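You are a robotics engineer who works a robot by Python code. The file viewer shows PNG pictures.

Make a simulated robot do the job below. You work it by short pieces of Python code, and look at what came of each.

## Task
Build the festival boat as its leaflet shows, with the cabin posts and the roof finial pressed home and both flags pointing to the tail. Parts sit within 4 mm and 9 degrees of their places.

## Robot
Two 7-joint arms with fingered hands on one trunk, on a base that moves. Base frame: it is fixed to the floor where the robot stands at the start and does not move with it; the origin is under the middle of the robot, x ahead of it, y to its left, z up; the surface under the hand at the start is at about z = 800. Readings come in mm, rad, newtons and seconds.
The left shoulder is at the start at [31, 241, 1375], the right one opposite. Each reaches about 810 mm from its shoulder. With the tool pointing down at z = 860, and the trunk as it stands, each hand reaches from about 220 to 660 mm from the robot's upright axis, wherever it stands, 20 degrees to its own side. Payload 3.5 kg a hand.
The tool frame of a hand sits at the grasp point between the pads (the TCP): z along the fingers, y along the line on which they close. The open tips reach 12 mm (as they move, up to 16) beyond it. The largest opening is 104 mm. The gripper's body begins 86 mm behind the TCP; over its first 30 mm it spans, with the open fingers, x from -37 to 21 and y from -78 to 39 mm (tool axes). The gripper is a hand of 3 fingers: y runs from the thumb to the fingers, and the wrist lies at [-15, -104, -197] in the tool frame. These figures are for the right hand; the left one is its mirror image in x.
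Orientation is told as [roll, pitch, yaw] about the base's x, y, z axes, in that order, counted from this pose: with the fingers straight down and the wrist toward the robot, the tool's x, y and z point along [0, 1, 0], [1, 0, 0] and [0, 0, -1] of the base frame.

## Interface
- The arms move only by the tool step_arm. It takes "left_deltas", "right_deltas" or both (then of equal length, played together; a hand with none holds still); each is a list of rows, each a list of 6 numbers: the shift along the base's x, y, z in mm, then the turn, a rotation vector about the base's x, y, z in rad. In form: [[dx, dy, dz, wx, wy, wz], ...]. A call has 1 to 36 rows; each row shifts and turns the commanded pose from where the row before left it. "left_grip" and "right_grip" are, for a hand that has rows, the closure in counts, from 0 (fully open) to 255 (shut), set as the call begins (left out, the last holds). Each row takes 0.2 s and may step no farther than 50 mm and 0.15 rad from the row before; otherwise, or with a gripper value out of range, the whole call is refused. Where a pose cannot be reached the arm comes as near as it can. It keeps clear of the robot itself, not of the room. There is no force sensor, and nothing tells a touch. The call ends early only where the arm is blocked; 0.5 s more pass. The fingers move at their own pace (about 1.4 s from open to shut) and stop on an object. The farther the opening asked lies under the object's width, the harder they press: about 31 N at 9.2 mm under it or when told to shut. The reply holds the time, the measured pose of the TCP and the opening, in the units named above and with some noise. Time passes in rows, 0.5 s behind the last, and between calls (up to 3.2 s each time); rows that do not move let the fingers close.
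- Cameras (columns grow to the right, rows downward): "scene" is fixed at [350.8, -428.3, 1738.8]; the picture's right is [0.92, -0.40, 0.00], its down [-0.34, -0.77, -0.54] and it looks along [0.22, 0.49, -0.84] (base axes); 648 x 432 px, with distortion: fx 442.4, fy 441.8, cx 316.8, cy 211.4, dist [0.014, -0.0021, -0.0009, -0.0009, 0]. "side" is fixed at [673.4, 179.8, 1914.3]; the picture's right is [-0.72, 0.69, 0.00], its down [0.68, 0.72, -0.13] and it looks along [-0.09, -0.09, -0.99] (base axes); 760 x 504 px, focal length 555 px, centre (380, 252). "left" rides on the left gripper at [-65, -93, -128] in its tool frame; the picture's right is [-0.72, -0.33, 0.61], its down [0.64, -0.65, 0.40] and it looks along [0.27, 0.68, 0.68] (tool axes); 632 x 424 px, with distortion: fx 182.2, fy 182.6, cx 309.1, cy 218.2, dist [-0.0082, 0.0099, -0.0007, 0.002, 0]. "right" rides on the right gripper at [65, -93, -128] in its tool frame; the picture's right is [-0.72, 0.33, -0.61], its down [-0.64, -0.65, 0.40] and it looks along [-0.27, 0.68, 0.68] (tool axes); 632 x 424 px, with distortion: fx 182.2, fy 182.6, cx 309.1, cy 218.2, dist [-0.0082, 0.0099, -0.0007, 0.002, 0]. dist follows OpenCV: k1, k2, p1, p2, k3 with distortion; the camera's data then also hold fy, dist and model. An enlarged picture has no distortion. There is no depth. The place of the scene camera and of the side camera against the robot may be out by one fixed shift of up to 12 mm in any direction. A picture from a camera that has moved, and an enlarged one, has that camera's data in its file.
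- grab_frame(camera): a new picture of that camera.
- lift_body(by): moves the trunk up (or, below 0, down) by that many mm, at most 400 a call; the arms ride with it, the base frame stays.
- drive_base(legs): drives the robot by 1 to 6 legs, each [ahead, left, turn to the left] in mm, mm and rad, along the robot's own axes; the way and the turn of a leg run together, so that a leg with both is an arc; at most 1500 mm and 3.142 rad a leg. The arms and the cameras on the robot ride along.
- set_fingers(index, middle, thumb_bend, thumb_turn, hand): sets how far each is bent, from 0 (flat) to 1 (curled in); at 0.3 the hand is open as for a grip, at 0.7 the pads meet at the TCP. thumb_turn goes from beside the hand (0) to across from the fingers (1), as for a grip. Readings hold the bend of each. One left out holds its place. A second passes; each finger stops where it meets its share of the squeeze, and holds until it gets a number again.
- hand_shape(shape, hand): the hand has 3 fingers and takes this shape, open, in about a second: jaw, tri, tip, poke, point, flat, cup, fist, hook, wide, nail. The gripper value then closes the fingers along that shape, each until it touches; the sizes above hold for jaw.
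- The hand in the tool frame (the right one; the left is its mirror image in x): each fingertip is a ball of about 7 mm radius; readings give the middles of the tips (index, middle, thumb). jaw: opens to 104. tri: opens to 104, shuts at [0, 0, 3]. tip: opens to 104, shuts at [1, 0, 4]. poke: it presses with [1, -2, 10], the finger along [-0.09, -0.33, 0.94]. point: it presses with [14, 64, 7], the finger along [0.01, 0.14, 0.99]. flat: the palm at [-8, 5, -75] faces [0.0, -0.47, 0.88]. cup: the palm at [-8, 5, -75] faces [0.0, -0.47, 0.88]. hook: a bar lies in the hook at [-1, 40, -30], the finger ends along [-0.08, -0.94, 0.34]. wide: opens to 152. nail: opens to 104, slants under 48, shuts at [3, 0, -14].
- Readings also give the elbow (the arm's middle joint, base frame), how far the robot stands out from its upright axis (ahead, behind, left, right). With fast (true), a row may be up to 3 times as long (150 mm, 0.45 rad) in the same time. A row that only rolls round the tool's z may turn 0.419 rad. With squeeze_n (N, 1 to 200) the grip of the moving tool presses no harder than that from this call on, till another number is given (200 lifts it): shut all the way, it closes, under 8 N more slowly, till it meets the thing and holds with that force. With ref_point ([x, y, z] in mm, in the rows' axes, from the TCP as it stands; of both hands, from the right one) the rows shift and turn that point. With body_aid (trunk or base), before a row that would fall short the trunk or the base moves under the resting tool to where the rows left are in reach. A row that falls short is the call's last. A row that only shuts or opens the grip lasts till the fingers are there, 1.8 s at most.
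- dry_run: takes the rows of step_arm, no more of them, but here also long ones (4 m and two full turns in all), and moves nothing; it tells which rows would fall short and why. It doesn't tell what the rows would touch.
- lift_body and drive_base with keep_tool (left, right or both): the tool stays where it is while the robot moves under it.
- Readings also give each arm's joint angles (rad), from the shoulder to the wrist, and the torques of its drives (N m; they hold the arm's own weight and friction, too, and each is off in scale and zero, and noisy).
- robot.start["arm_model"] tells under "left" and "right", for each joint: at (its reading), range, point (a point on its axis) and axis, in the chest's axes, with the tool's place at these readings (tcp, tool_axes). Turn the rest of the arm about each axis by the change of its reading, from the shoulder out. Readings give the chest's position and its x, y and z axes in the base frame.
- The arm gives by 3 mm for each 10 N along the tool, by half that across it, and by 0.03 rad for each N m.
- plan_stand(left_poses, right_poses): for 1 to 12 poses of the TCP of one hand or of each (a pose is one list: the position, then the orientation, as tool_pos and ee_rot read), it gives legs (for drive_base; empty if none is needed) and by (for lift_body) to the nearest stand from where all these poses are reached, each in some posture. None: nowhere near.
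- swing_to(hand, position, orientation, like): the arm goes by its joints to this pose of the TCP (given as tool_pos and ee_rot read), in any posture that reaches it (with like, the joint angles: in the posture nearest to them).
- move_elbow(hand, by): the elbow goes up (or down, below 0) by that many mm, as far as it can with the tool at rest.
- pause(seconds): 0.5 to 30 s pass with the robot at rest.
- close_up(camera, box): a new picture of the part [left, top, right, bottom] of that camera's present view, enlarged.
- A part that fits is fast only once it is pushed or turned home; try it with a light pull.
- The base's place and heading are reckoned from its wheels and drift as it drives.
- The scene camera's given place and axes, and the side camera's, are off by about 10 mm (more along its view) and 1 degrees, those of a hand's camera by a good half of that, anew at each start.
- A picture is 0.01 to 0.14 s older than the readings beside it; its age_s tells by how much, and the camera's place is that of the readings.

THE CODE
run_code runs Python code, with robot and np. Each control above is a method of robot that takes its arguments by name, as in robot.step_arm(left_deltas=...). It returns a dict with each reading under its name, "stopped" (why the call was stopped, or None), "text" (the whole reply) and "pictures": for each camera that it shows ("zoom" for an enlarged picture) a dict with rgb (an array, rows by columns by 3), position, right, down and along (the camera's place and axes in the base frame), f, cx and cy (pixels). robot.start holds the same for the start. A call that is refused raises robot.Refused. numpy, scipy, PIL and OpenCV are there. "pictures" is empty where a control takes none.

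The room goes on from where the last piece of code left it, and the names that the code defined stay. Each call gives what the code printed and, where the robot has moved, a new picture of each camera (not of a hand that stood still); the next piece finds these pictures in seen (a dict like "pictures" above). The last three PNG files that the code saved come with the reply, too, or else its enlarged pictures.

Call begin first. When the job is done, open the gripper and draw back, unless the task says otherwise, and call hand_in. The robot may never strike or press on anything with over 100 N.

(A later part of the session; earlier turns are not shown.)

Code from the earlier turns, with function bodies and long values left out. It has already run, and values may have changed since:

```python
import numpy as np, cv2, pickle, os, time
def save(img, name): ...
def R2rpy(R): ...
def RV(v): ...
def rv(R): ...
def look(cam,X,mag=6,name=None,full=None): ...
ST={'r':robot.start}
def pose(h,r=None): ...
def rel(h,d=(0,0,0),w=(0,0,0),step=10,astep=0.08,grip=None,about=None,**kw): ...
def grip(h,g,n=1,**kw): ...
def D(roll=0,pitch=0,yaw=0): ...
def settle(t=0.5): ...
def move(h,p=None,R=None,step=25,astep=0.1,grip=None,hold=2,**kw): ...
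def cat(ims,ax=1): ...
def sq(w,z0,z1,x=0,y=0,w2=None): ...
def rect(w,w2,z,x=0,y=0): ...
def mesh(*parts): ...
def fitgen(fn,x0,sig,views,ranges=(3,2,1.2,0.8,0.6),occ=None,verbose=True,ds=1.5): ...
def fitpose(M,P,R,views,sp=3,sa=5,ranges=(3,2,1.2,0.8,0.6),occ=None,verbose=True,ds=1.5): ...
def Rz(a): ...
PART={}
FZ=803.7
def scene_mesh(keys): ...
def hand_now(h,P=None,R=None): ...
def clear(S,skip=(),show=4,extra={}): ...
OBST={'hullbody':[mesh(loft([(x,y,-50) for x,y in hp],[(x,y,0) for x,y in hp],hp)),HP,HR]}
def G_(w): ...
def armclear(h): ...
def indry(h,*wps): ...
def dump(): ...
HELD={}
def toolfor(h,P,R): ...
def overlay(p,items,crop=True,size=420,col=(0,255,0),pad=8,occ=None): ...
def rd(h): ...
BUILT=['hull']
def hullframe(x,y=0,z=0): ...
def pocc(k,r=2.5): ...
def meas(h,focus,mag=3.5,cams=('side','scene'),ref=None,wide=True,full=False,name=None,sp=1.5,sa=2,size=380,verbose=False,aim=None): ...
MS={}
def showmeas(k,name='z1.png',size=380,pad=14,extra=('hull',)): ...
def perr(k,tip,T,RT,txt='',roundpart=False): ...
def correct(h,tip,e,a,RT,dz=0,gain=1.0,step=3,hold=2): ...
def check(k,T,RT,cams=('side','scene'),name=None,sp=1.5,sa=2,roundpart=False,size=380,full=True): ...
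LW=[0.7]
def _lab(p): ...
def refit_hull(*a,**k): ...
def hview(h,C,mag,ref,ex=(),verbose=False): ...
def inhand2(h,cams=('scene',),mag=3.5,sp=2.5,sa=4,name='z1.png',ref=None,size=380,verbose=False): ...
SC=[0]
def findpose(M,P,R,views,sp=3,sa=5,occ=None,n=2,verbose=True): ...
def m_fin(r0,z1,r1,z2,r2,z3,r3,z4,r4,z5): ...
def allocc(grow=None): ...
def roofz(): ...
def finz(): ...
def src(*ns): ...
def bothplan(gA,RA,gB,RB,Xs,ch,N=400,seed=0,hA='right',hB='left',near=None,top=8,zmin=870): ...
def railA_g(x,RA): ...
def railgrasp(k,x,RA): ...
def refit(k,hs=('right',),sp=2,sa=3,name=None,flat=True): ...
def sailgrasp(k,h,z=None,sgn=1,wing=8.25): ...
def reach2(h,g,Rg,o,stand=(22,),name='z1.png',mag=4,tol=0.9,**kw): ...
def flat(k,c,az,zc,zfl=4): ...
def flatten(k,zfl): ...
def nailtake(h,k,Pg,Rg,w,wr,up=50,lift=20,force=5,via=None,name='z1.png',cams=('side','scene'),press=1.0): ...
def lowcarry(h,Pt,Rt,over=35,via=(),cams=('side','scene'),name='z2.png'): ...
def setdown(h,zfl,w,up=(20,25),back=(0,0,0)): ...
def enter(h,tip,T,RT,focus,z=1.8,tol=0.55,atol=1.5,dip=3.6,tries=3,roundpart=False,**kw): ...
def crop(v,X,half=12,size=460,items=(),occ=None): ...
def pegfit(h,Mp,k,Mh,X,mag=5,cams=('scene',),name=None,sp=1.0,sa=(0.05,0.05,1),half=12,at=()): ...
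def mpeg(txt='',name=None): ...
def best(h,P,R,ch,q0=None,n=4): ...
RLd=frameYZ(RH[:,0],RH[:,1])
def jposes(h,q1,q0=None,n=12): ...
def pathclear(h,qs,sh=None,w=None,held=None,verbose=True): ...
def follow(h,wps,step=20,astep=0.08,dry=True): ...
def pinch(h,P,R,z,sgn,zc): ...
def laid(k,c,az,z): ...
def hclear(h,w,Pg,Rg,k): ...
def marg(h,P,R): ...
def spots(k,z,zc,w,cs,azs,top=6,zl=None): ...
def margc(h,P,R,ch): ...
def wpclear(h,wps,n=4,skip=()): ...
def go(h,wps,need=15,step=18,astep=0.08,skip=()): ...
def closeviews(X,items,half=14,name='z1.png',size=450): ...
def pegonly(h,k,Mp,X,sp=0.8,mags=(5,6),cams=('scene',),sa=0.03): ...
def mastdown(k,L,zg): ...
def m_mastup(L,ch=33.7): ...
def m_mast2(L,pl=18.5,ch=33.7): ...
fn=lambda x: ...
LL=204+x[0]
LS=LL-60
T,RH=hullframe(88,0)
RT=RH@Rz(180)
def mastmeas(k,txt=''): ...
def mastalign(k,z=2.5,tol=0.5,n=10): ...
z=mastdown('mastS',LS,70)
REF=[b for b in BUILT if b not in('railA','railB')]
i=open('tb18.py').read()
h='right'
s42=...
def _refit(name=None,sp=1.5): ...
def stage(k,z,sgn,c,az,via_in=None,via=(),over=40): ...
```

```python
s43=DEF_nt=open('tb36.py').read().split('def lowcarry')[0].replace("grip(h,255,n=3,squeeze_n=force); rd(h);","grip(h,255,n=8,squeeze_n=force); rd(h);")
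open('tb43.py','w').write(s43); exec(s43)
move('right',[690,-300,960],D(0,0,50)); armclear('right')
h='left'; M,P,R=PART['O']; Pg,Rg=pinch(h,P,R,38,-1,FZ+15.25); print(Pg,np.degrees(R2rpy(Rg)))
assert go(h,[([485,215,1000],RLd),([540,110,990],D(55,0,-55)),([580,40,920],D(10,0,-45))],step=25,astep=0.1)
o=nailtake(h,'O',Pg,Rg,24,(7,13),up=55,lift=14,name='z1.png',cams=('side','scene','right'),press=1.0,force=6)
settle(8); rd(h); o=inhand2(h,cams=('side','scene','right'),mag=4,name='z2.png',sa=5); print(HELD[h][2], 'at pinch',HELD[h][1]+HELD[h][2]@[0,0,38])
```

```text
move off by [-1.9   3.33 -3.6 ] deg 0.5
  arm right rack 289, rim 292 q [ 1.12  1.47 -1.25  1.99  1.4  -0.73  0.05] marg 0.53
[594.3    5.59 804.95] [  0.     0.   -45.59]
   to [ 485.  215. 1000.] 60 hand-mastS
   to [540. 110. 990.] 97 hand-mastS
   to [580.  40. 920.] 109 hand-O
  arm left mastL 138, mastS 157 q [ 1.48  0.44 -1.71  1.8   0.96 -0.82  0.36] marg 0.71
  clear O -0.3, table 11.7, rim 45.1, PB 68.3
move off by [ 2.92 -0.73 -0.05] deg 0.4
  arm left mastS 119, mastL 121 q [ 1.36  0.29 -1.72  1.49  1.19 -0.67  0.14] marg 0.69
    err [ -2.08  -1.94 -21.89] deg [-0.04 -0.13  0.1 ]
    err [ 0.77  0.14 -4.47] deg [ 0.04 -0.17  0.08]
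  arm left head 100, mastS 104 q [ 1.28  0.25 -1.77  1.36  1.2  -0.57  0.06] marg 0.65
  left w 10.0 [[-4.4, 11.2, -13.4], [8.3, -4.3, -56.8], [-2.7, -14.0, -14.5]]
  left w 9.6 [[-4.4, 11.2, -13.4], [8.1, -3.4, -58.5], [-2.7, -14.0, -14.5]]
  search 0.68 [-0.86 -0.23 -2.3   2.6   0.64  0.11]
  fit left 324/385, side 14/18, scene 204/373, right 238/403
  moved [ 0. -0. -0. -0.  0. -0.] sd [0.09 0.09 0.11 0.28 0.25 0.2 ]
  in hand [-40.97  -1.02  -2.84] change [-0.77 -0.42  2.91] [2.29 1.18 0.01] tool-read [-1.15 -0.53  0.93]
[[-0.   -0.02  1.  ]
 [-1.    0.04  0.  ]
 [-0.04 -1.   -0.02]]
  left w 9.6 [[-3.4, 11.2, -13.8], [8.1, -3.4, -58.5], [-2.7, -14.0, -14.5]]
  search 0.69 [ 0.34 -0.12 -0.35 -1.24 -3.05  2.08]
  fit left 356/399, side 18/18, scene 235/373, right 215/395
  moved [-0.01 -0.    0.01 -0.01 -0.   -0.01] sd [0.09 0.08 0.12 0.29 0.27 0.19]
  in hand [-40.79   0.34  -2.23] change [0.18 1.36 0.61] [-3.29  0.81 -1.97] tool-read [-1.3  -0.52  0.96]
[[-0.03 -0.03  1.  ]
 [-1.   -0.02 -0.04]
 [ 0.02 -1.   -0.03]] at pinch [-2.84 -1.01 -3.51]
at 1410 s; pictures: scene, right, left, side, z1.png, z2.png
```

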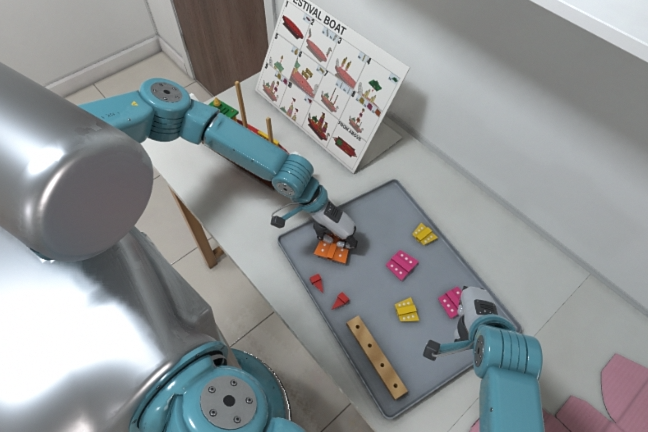

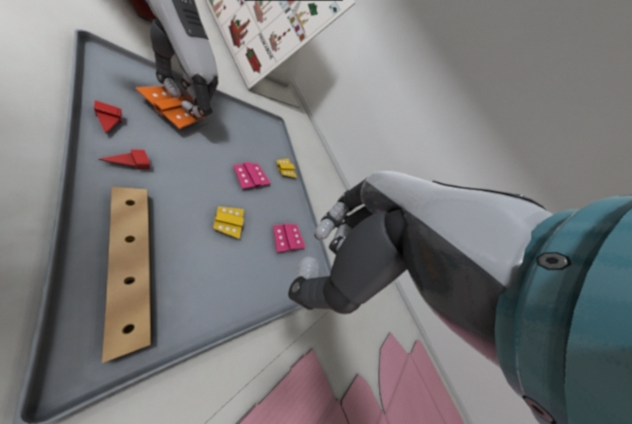

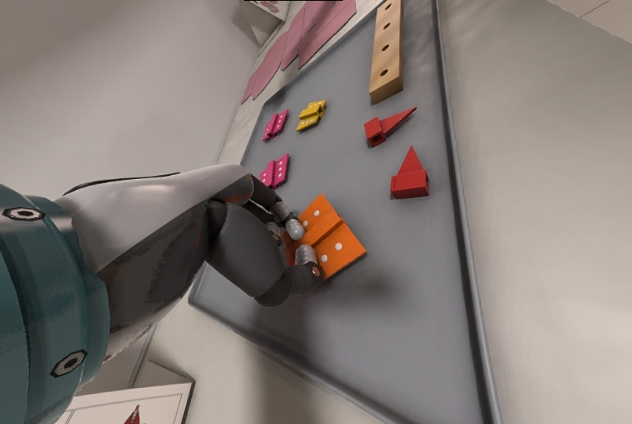

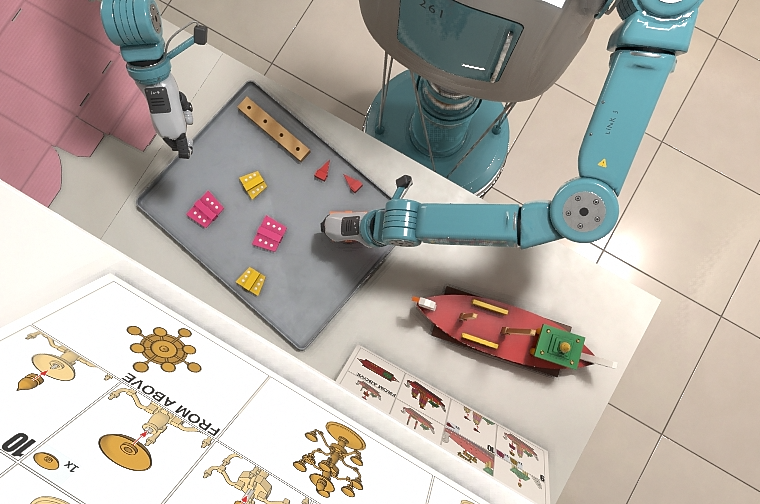

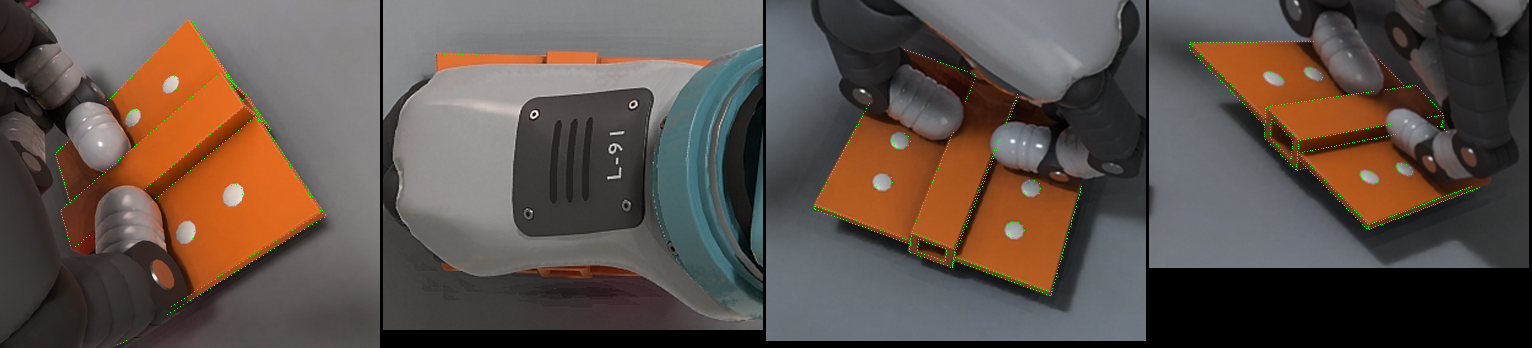

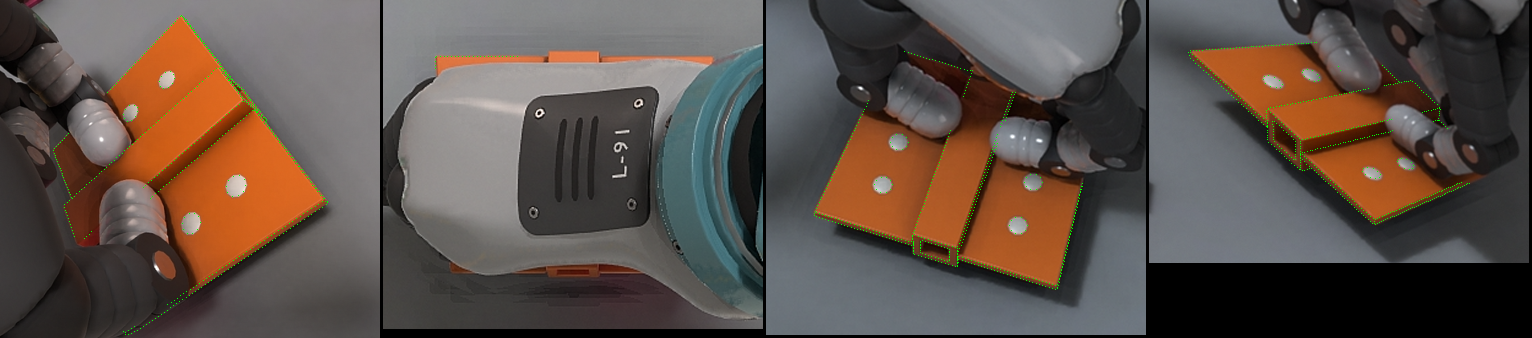

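```python
ok=go(h,[(pose(h)[0]+[0,0,25],pose(h)[1]),([610,10,885],D(30,0,-50)),([625,20,915],D(60,0,-58)),([640,30,925],RLd)],astep=0.09); print(ok)
for i in range(2):
    settle(0.5+8*i); rd(h); o=inhand2(h,cams=('side','scene','right'),mag=4,name='z%d.png'%(i+1),sa=6); print(HELD[h][2], 'at pinch',HELD[h][1]+HELD[h][2]@[0,0,38])
```

```text
to [596.   5. 842.] 18 part-table
   to [610.  10. 885.] 42 part-table
   to [625.  20. 915.] 64 part-table
   to [640.  30. 925.] 17 hand-rim
  arm left table 93, rim 94 q [ 1.2   0.22 -2.06  1.64 -0.79 -1.2   0.53] marg 0.51
True
  left w 9.7 [[-3.4, 11.2, -13.8], [8.1, -3.4, -58.5], [-2.7, -14.0, -14.5]]
  search 0.64 [ 0.05  0.25 -0.07  0.86 -1.67 -0.51]
  fit left 297/392, side 432/493, scene 225/303, right 145/294
  moved [-0.  0. -0.  0.  0.  0.] sd [0.07 0.09 0.1  0.18 0.16 0.17]
  in hand [-40.89   0.05  -1.12] change [-0.1  -0.29  1.11] [-0.5   2.06  0.16] tool-read [-1.24 -0.12 -1.31]
[[-0.03 -0.07  1.  ]
 [-1.   -0.03 -0.03]
 [ 0.03 -1.   -0.07]] at pinch [-3.   -1.2  -3.76]
  left w 9.7 [[-3.4, 11.2, -13.8], [8.1, -3.4, -58.5], [-1.9, -14.6, -15.5]]
  search 0.64 [0.   0.34 0.34 1.81 0.48 0.44]
  fit left 285/390, side 441/492, scene 215/296, right 165/296
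  moved [ 0.   -0.   -0.01 -0.01  0.   -0.  ] sd [0.07 0.09 0.1  0.18 0.16 0.17]
  in hand [-40.64  -1.24  -0.8 ] change [ 0.24 -1.3   0.32] [0.5  0.41 1.86] tool-read [-1.25 -0.11 -1.24]
[[ 0.   -0.08  1.  ]
 [-1.   -0.02 -0.  ]
 [ 0.02 -1.   -0.08]] at pinch [-2.75 -1.25 -3.72]
at 1423 s; pictures: scene, left, side, z1.png, z2.png
```

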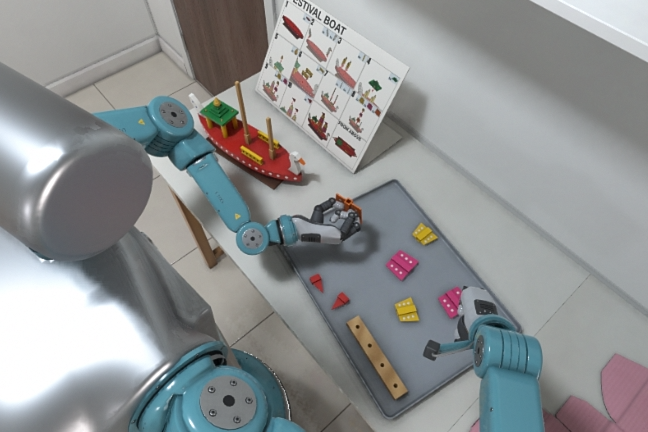

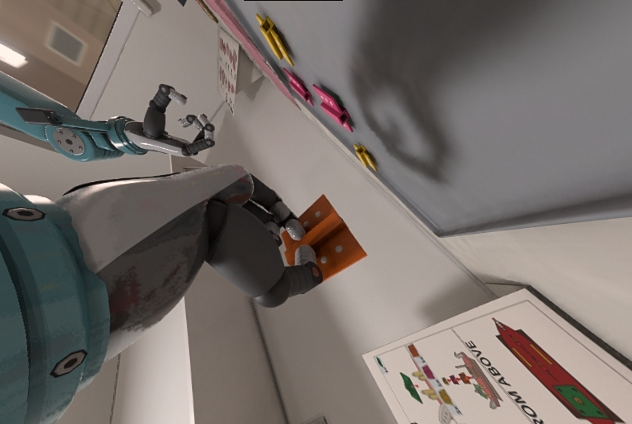

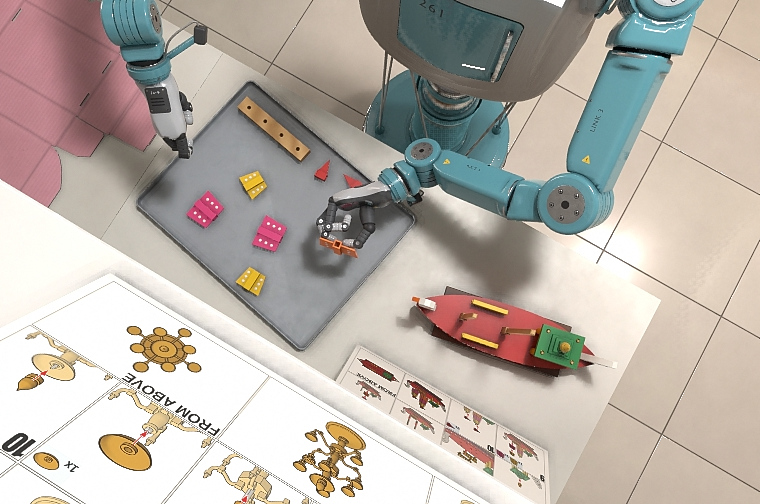

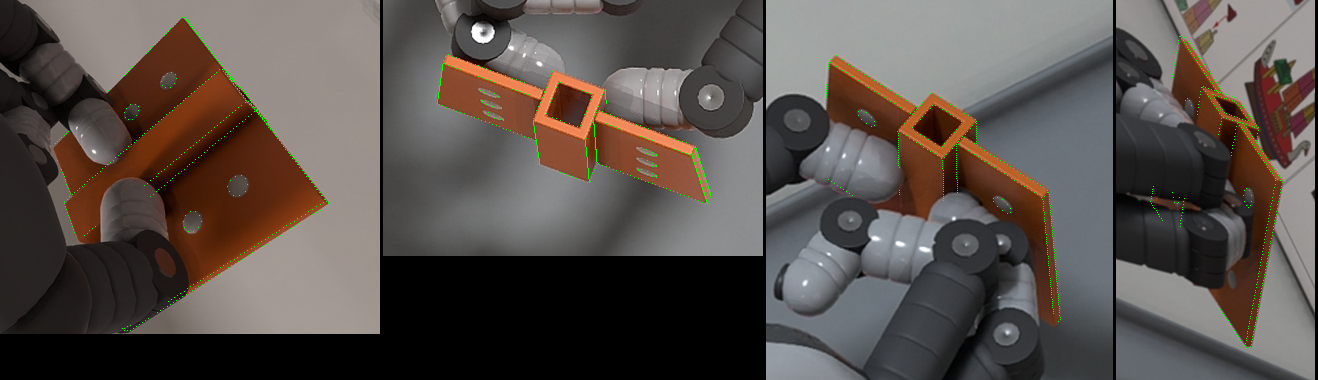

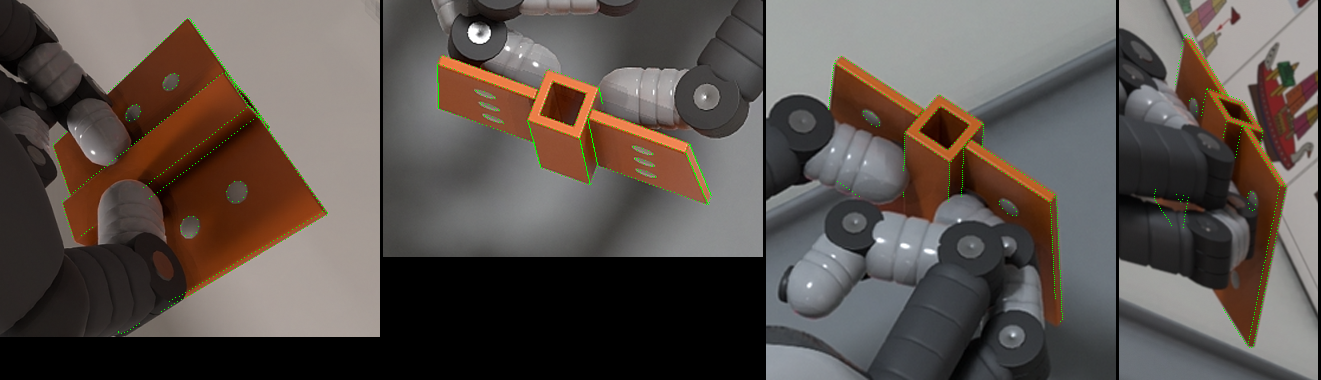

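```python
s44='''
def fitmast(k,L,z0=0,show=False):
    "tilt and yaw of a standing mast, from the part of it above z0, in the two fixed cameras"
    M,P,R=PART[k]; Mu=mesh(sq(7.95,max(z0,36),L-1.8),rect(5.4,5.4,L)); C=P+R@[0,0,L-40]; vs=[look(c,C,6) for c in('side','scene')]
    oc=allocc(2)+sum([pocc(b,2.2) for b in BUILT+[x[0] for x in HELD.values()] if b not in('hull',k)],[])
    fn=lambda x:(Mu,Mu[0]@(R@RV(np.radians(x[:3]))).T+P+R@[0,0,x[3]])
    x,sd=fitgen(fn,np.zeros(4),np.array([0.8,0.8,2,0.3]),vs,(2.5,1.5,1,0.6),oc,False,0.8); R2=R@RV(np.radians(x[:3])); PART[k]=[M,P,R2]
    RH=hullframe(0)[1]; print('  %s top moved'%k,RH.T@((R2-R)@[0,0,L]),'lean/yaw',np.degrees(rv((RH@Rz(180)).T@R2)))
    if show: save(np.hstack([crop(v,P+R2@[0,0,L-6],14,400,items=[PART[k]]) for v in vs]),show)
    return P+R2@[0,0,L],R2
'''
open('tb44.py','w').write(s44); exec(s44)
T,RT=fitmast('mastL',LL,show='z3.png'); tip=[0,0,0]
Pt,Rt=toolfor(h,T+RT@[0,0,16],RT); print(Pt,np.degrees(R2rpy(Rt)))
print(clear(hand_now(h,Pt-[0,0,16+LL-34],Rt),skip=['O','mastL'])[0])
ok=go(h,[([620,50,1040],RLd),([530,200,1120],Rt),(Pt+[0,0,12],Rt),(Pt,Rt)],need=12); print(indry(h,(Pt-[0,0,190],Rt)))
if ok:
    settle(); kw=dict(mag=3,ref=REF,sp=1.5,sa=2.5,full=True,aim=T-[0,0,50]); meas(h,[0,0,5],**{**kw,'name':'z2.png','verbose':True}); perr('O',tip,T,RT)
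    closeviews(T+[0,0,10],[PART['O'],PART['mastL']],half=26)
```

```text
mastL top moved [ 0.01  0.91 -0.  ] lean/yaw [ 0.27 -0.1  -0.48]
[ 516.03  354.21 1109.75] [ 85.32   0.11 -61.06]
  clear roof 12.0, post0 19.8, mastS 30.8, post1 36.8
('roof', np.float64(12.03888015694006))
   to [ 620.   50. 1040.] 48 hand-rim
   to [ 530.  200. 1120.] 106 part-mastS
   to [ 516.  354. 1122.] 28 part-mastL
   to [ 516.  354. 1110.] 16 part-mastL
  arm left mastL 183, fin 219 q [ 1.63  1.51 -1.89  2.21 -0.99 -0.3   0.86] marg 0.31
True
  fit left 129/201, left 624/848
  cam corr [-0.82 -0.3  -0.51 -0.04  0.06 -0.07] sd [0.44 0.21 0.29 0.05 0.08 0.08]
  search 0.54 [ 1.44  1.58  0.73  6.29 -6.78 -1.53]
  fit left 253/412, side 618/715, scene 278/445
  moved [-0.    0.01  0.    0.01  0.   -0.01] sd [0.08 0.08 0.1  0.16 0.16 0.14]
   tip [ 1.31 -5.05 17.64] deg [-9.28 -2.01 -1.35] | slip [ 1.81 -7.03  0.22] [-9.34 -2.04 -1.73]
at 1430 s; pictures: scene, left, side, z3.png, z2.png, z1.png
```

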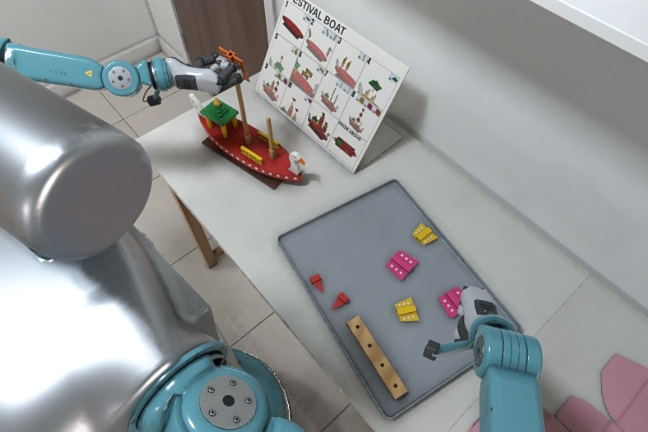

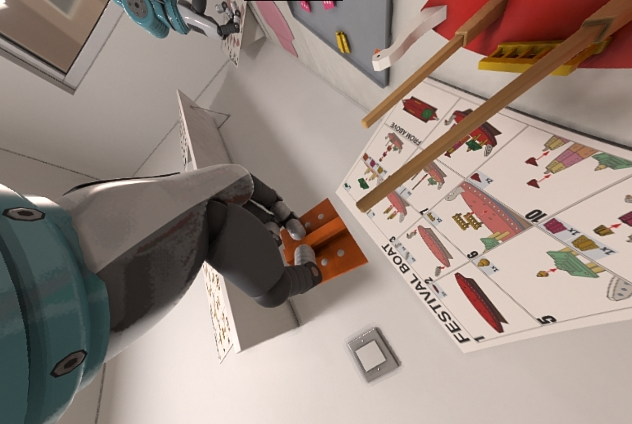

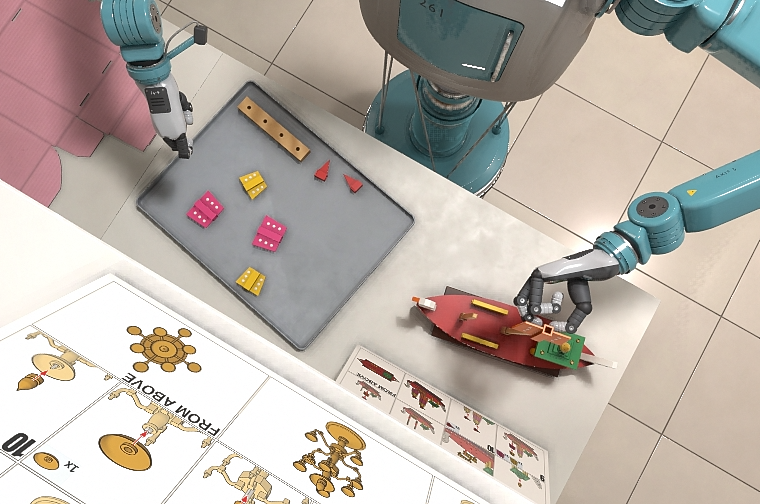

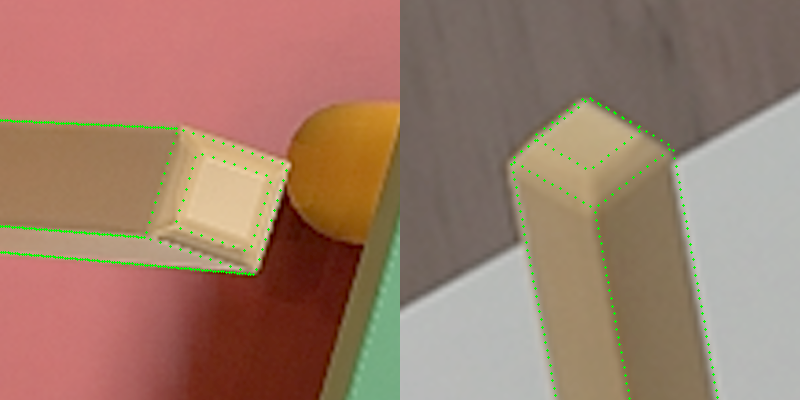

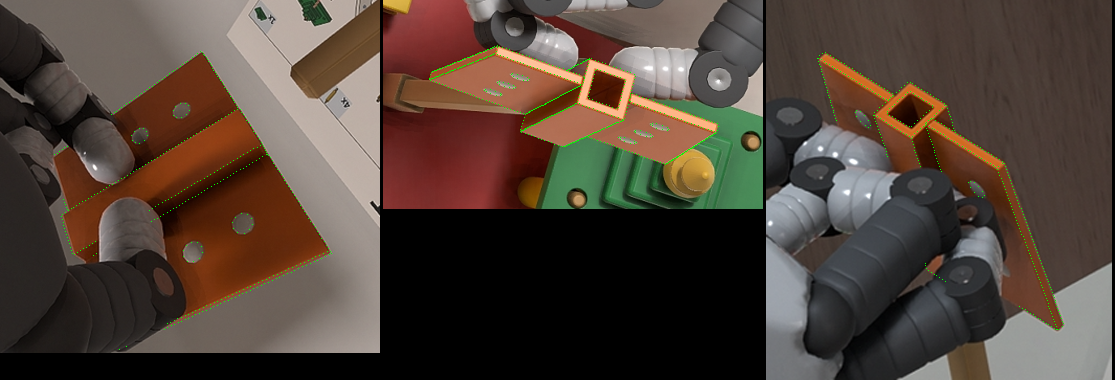

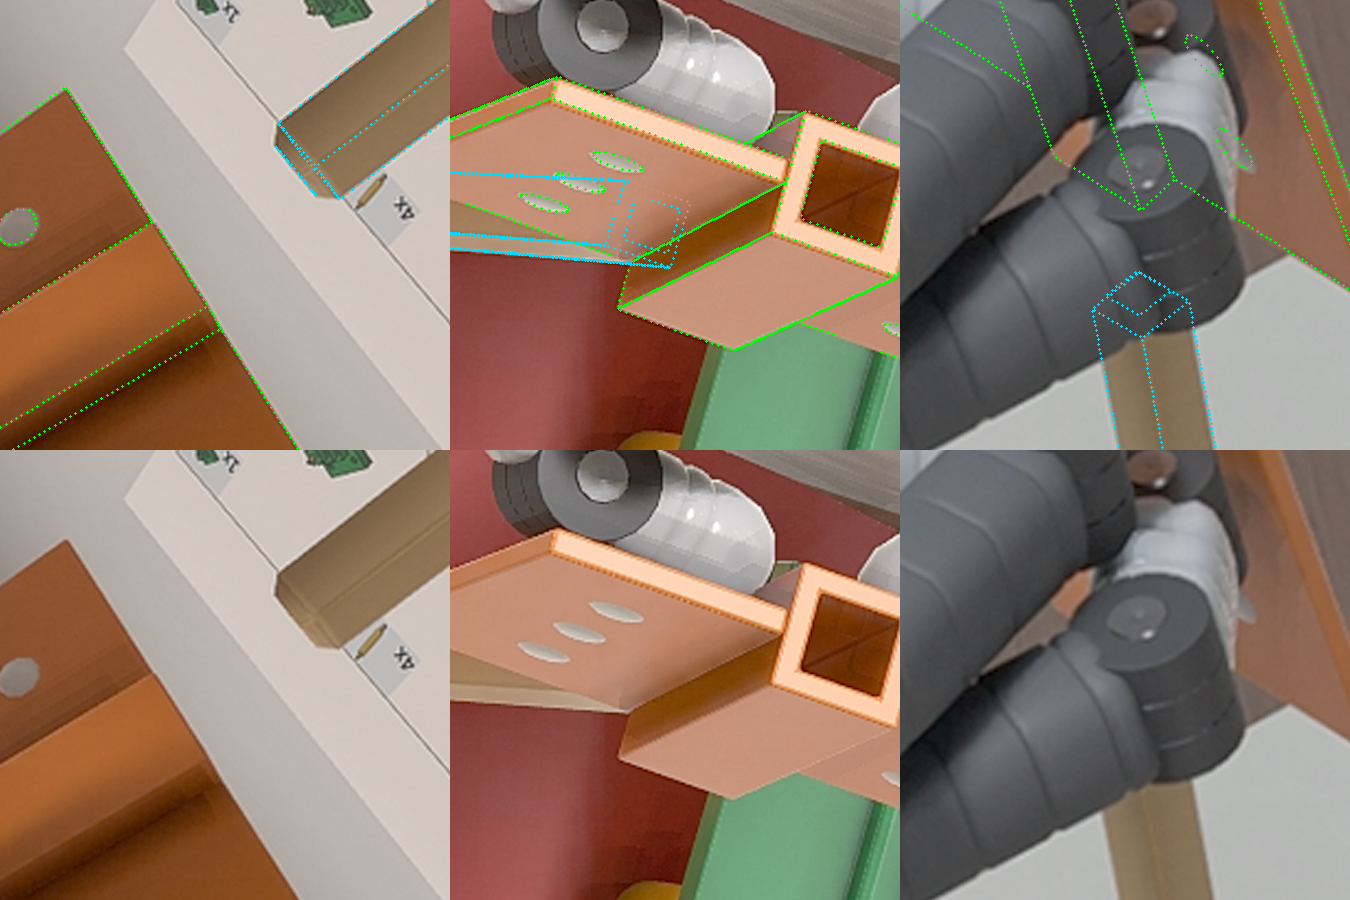

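```python
def inh(zp):
    k,p,r=HELD[h]; print('    pinch at',p+r@[0,0,zp],'rot',np.degrees([-r[2,2],r[1,2],r[2,0]]).round(1),'w',ST['r'][h+'_gripper_width'])
inh(38)
e,a=perr('O',tip,T,RT); correct(h,tip,e,a,RT,dz=9-e[2]); meas(h,[0,0,5],**kw); e,a=perr('O',tip,T,RT); inh(38)
correct(h,tip,e,a*(np.abs(a)>0.8),RT,dz=4.5-e[2]); meas(h,[0,0,5],**kw); e,a=perr('O',tip,T,RT); inh(38)
closeviews(T+[0,0,6],[PART['O'],PART['mastL']],half=22)
```

```text
pinch at [-1.8  -1.54 -3.02] rot [13.7  1.7  2.5] w 9.5
   tip [ 1.31 -5.05 17.64] deg [-9.28 -2.01 -1.35] | slip [ 1.81 -7.03  0.22] [-9.34 -2.04 -1.73]
  search 0.65 [ 0.42  0.   -0.3  -0.04 -0.02  0.22]
   tip [-1.12 -1.12  7.55] deg [-0.19  0.1  -0.41] | slip [-0.14 -0.48 -0.47] [-0.18  0.08  0.14]
    pinch at [-2.17 -1.45 -2.56] rot [13.8  1.6  2.4] w 9.5
  search 0.63 [ 0.26 -0.51 -0.25 -2.06 -1.03  0.51]
   tip [-1.37 -0.13  5.61] deg [-0.18  2.6  -0.03] | slip [-1.77  0.02 -0.53] [-0.01  2.49  0.38]
    pinch at [-2.66 -1.33 -2.47] rot [13.7 -0.9  2.6] w 9.5
at 1432 s; pictures: scene, left, side, z1.png
```

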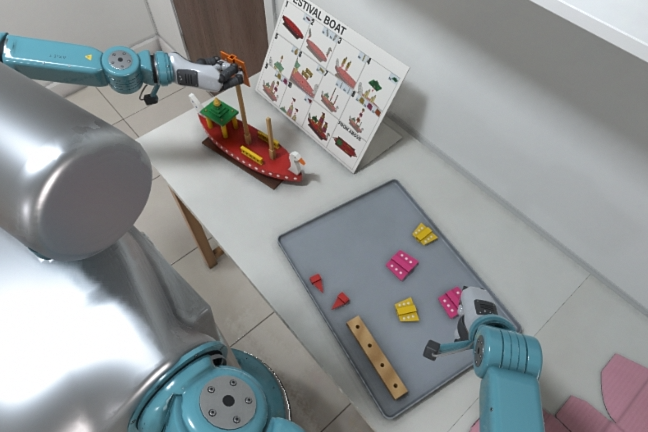

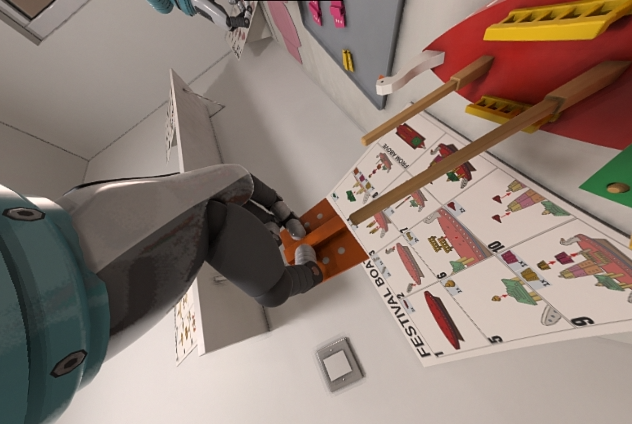

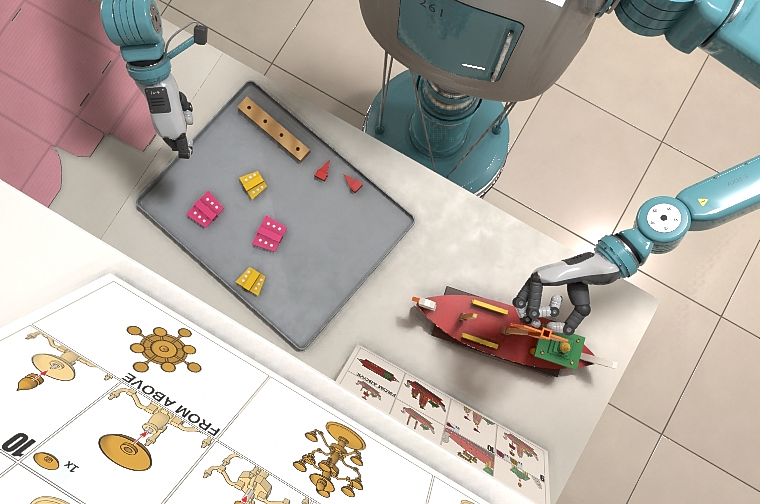

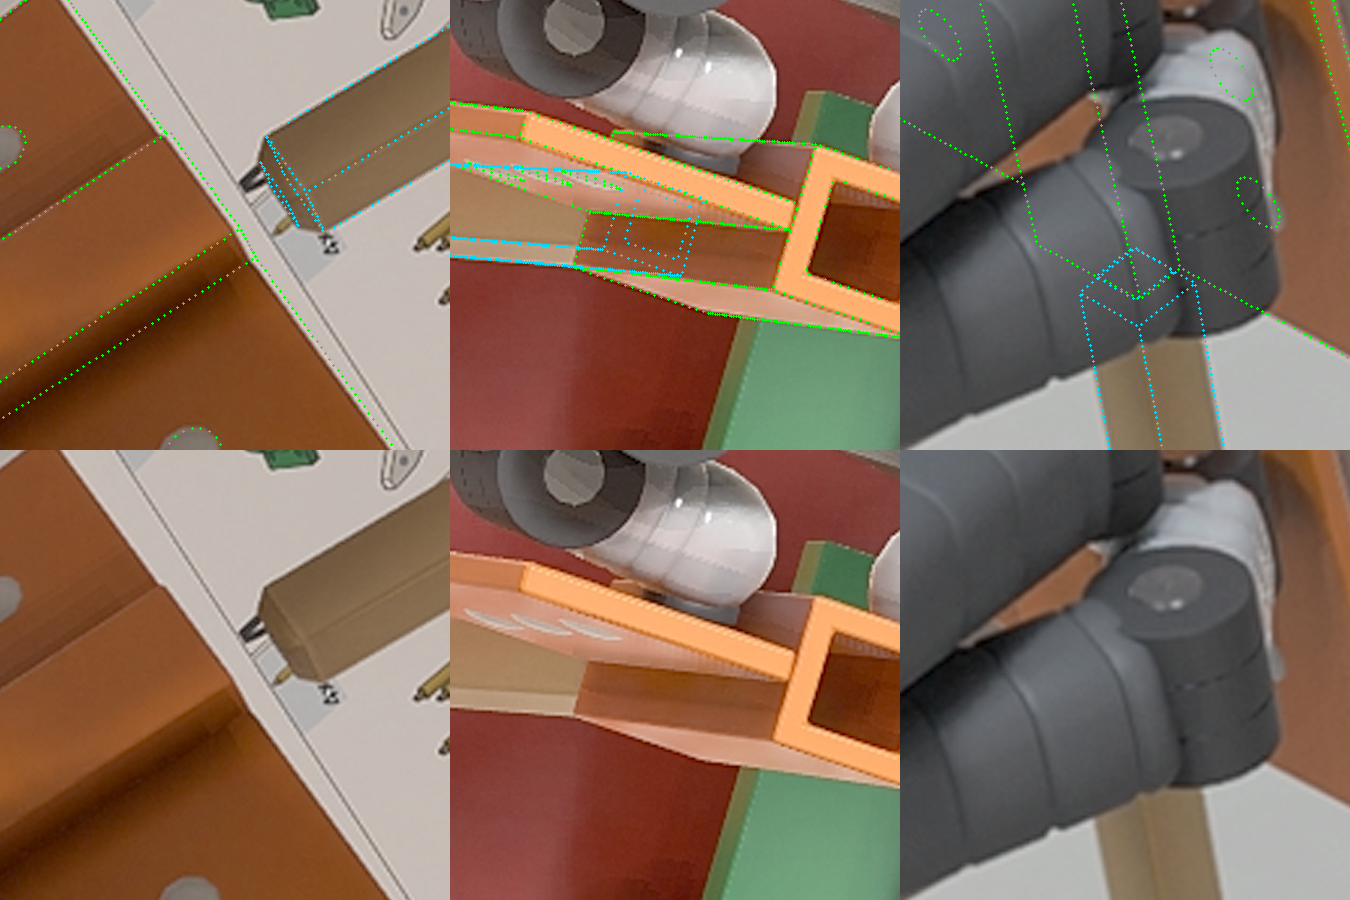

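```python
def thread(k,zp,z=2.2,tol=0.55,n=8,dip=6):
    e,a=perr(k,tip,T,RT,'s')
    for i in range(n):
        if np.abs(e[:2]).max()<tol and 0.4<e[2]<z+1.8 and np.abs(a[:2]).max()<1.6 and abs(a[2])<2.2: break
        correct(h,tip,e,a*(np.abs(a)>[1.3,1.3,1.8]),RT,dz=(z-e[2])*(abs(z-e[2])>1.0),gain=0.85); meas(h,[0,0,5],**kw); e,a=perr(k,tip,T,RT,str(i))
    else: return False
    rel(h,RT@[-0.3*e[0],-0.3*e[1],-e[2]-dip],step=1.5); settle(); meas(h,[0,0,5],**kw); e,a=perr(k,tip,T,RT,'dip'); inh(zp)
    return e[2]<-dip+2.2
ok=thread('O',38); print(ok)
closeviews(T+[0,0,2],[PART['O'],PART['mastL']],half=22)
```

```text
s tip [-1.37 -0.13  5.61] deg [-0.18  2.6  -0.03] | slip [-1.77  0.02 -0.53] [-0.01  2.49  0.38]
  search 0.66 [ 0.14 -0.07  0.4   0.1  -0.05  0.06]
  0 tip [-0.22  0.48  1.4 ] deg [-0.34  0.22  0.16] | slip [-0.01 -0.24  0.33] [-0.2  -0.1  -0.07]
  search 0.66 [ 0.32 -0.04  0.2  -0.37  0.11  0.2 ]
  dip tip [ 0.14 -0.31 -6.25] deg [-0.26  0.51  0.1 ] | slip [-0.31 -0.18  0.19] [ 0.18  0.18 -0.07]
    pinch at [-2.05 -1.05 -2.21] rot [13.8 -1.   2.7] w 9.5
True
at 1435 s; pictures: scene, left, side, z1.png
```

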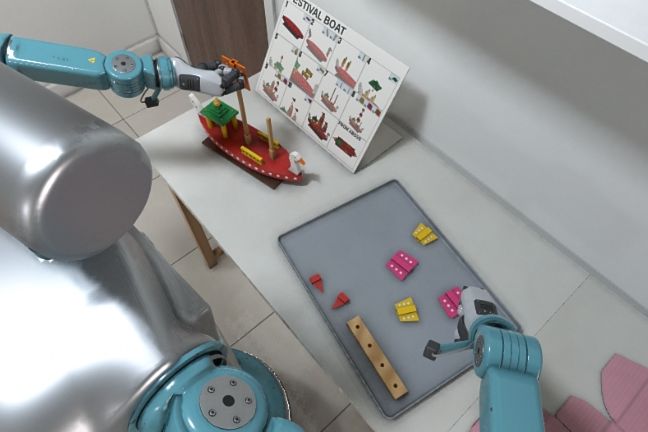

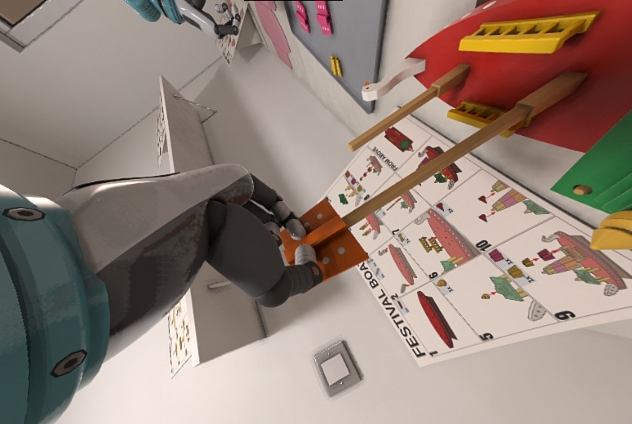

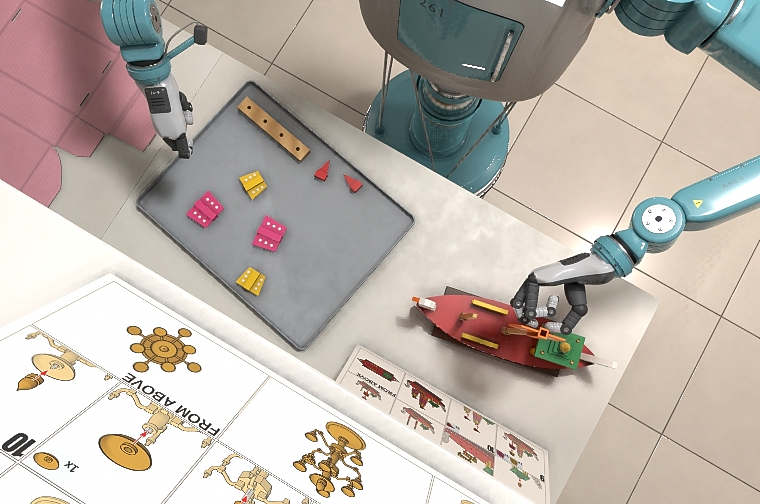

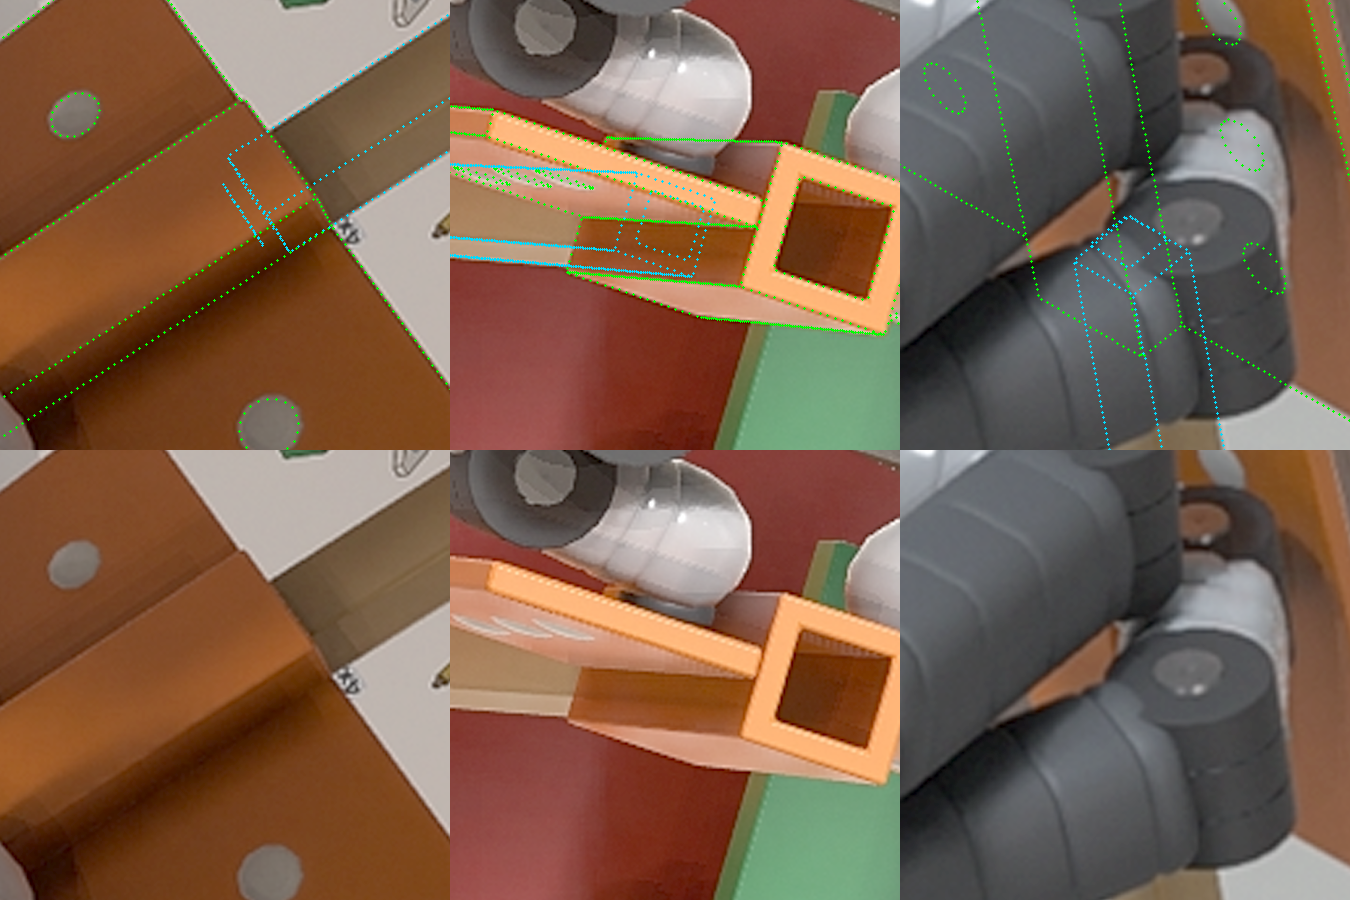

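```python
s45='''
def slide(k,zp,mx,seat,mast):
    S,RH=hullframe(mx,0,seat); RS=RH@Rz(180); kk={**kw,'ref':[b for b in REF if b!=mast]}; w0=ST['r'][h+'_gripper_width']; stall=0
    e,a=perr(k,[0,0,0],S,RS,'start'); o=clear(hand_now(h,MS['PR'][0]-[0,0,e[2]],MS['PR'][1]),skip=[k,mast])
    if o[0][1]<4: print('hand too near at the seat'); return False
    for i in range(14):
        if e[2]<0.8: return True
        dz=min([10,18][i] if i<2 else 28,e[2]-5) if e[2]>7.5 else e[2]-0.2
        eg=e+RS.T@(PART[k][2]@[0,0,zp]); z0=e[2]
        d=RS@[-0.7*eg[0],-0.7*eg[1],-dz]; w=-RS@np.radians([0,0,a[2]*(abs(a[2])>1.5)]); rel(h,d,w,step=4 if dz>8 else 2); settle()
        if abs(ST['r'][h+'_gripper_width']-w0)>2.5: print('opening changed'); return False
        kk['aim']=S+[0,0,max(z0-dz-50,0)]; meas(h,[0,0,10],**kk); e,a=perr(k,[0,0,0],S,RS,'dz %.0f'%dz); inh(zp)
        if z0-e[2]<dz-3.5 or np.abs(a[:2]).max()>3 or SC[0]<0.25: print('hangs'); return False
        stall=stall+1 if z0-e[2]<0.3*dz else 0
        if stall>=2: return e[2]<1.5
    return False
def release(k,mx,seat,w=26):
    grip(h,G_(w)); HELD.pop(h); S,RH=hullframe(mx,0,seat); b=-RH[:,1]
    rel(h,b*25+[0,0,3],step=5); rel(h,b*40+[0,0,25],step=10); settle(); RS=RH@Rz(180)
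    check(k,S,RS,cams=('side','scene','left'),name='z2.png',sp=1.5,sa=3); BUILT.append(k); dump()
'''
open('tb45.py','w').write(s45); exec(s45)
ok=slide('O',38,5,33.9,'mastL'); print(ok); showmeas('O','z1.png')
```

```text
start tip [  0.14  -0.92 162.98] deg [ 0.01  0.42 -0.38] | slip [-0.31 -0.18  0.19] [ 0.18  0.18 -0.07]
  clear roof 16.3, post0 22.3, mastS 30.7, post1 38.8
  search 0.63 [-1.18  0.32  0.2  -0.33 -0.4   0.39]
  dz 10 tip [ -0.32  -0.35 152.12] deg [-0.01  0.76 -0.38] | slip [0.9  0.97 0.2 ] [-0.05  0.35  0.07]
    pinch at [-2.11 -2.23 -3.18] rot [13.8 -1.3  2.8] w 9.5
  search 0.66 [ 0.98 -0.56 -0.15  0.67 -0.08  0.22]
  dz 18 tip [ -0.44  -0.17 134.97] deg [-0.36  0.2  -0.17] | slip [-0.64 -0.81 -0.24] [-0.45 -0.55  0.21]
    pinch at [-2.21 -1.2  -2.66] rot [14.2 -0.8  2.4] w 9.5
  search 0.67 [ 0.45  0.11  0.02 -0.24 -0.15  0.  ]
  dz 28 tip [ -0.71  -0.07 107.36] deg [-0.52  0.3  -0.35] | slip [-0.13 -0.41 -0.  ] [-0.03  0.11 -0.22]
    pinch at [-2.12 -1.12 -2.29] rot [14.3 -0.9  2.7] w 9.5
  search 0.64 [ 0.23  0.1   0.03  0.07 -0.2   0.03]
  dz 28 tip [-0.05 -0.51 78.79] deg [-0.73  0.51 -0.15] | slip [-0.   -0.31  0.06] [-0.26  0.2   0.06]
    pinch at [-2.02 -1.25 -2.16] rot [14.5 -1.1  2.7] w 9.5
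  search 0.63 [-0.27 -0.16 -0.08  0.23  0.25  0.22]
  dz 28 tip [ 0.18 -1.11 50.33] deg [-0.64  0.31 -0.02] | slip [ 0.3   0.45 -0.09] [ 0.1  -0.2   0.22]
    pinch at [-2.21 -1.43 -2.5 ] rot [14.4 -0.9  2.4] w 9.5
  search 0.62 [ 0.13 -0.    0.02 -0.13 -0.25 -2.73]
  dz 28 tip [-0.09 -0.6  23.09] deg [-0.85  0.91 -2.79] | slip [-0.24 -0.2  -0.3 ] [-0.23  0.61 -2.69]
    pinch at [-2.48 -1.58 -2.38] rot [14.6 -1.5  5.1] w 9.4
  search 0.62 [ 0.34  0.1   0.32  0.96  0.1  -0.31]
  dz 18 tip [-0.96 -0.44  5.8 ] deg [-1.43  0.11 -0.34] | slip [ 0.35 -0.63  0.42] [-0.49 -0.8  -0.31]
    pinch at [-1.99 -1.38 -2.22] rot [15.2 -0.8  5.2] w 9.4
  search 0.62 [0.26 0.17 0.51 0.16 0.13 0.67]
  dz 6 tip [-0.33 -0.34  1.41] deg [-1.25 -0.12  0.51] | slip [ 0.14 -0.21  0.69] [ 0.29 -0.14  0.76]
    pinch at [-1.22 -1.4  -2.01] rot [14.9 -0.6  4.5] w 8.3
  search 0.62 [ 0.58  0.28  1.11 -0.26  1.48  1.45]
  dz 1 tip [-0.16 -1.27  1.21] deg [ 0.23 -0.7   2.02] | slip [0.35 0.21 1.11] [ 1.45 -0.64  1.54]
    pinch at [ 0.05 -1.28 -1.55] rot [13.5  0.1  2.8] w 7.9
  search 0.60 [ 0.7   0.68  1.43 -0.54 -0.85  1.65]
  dz 1 tip [ 0.3  -1.02  1.34] deg [-0.26  0.28  1.53] | slip [-0.15 -1.21  1.5 ] [-0.49  0.95  1.56]
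    pinch at [ 1.72 -1.77 -1.04] rot [14.  -0.9  1.5] w 7.1
True
at 1454 s; pictures: scene, left, side, z1.png
```

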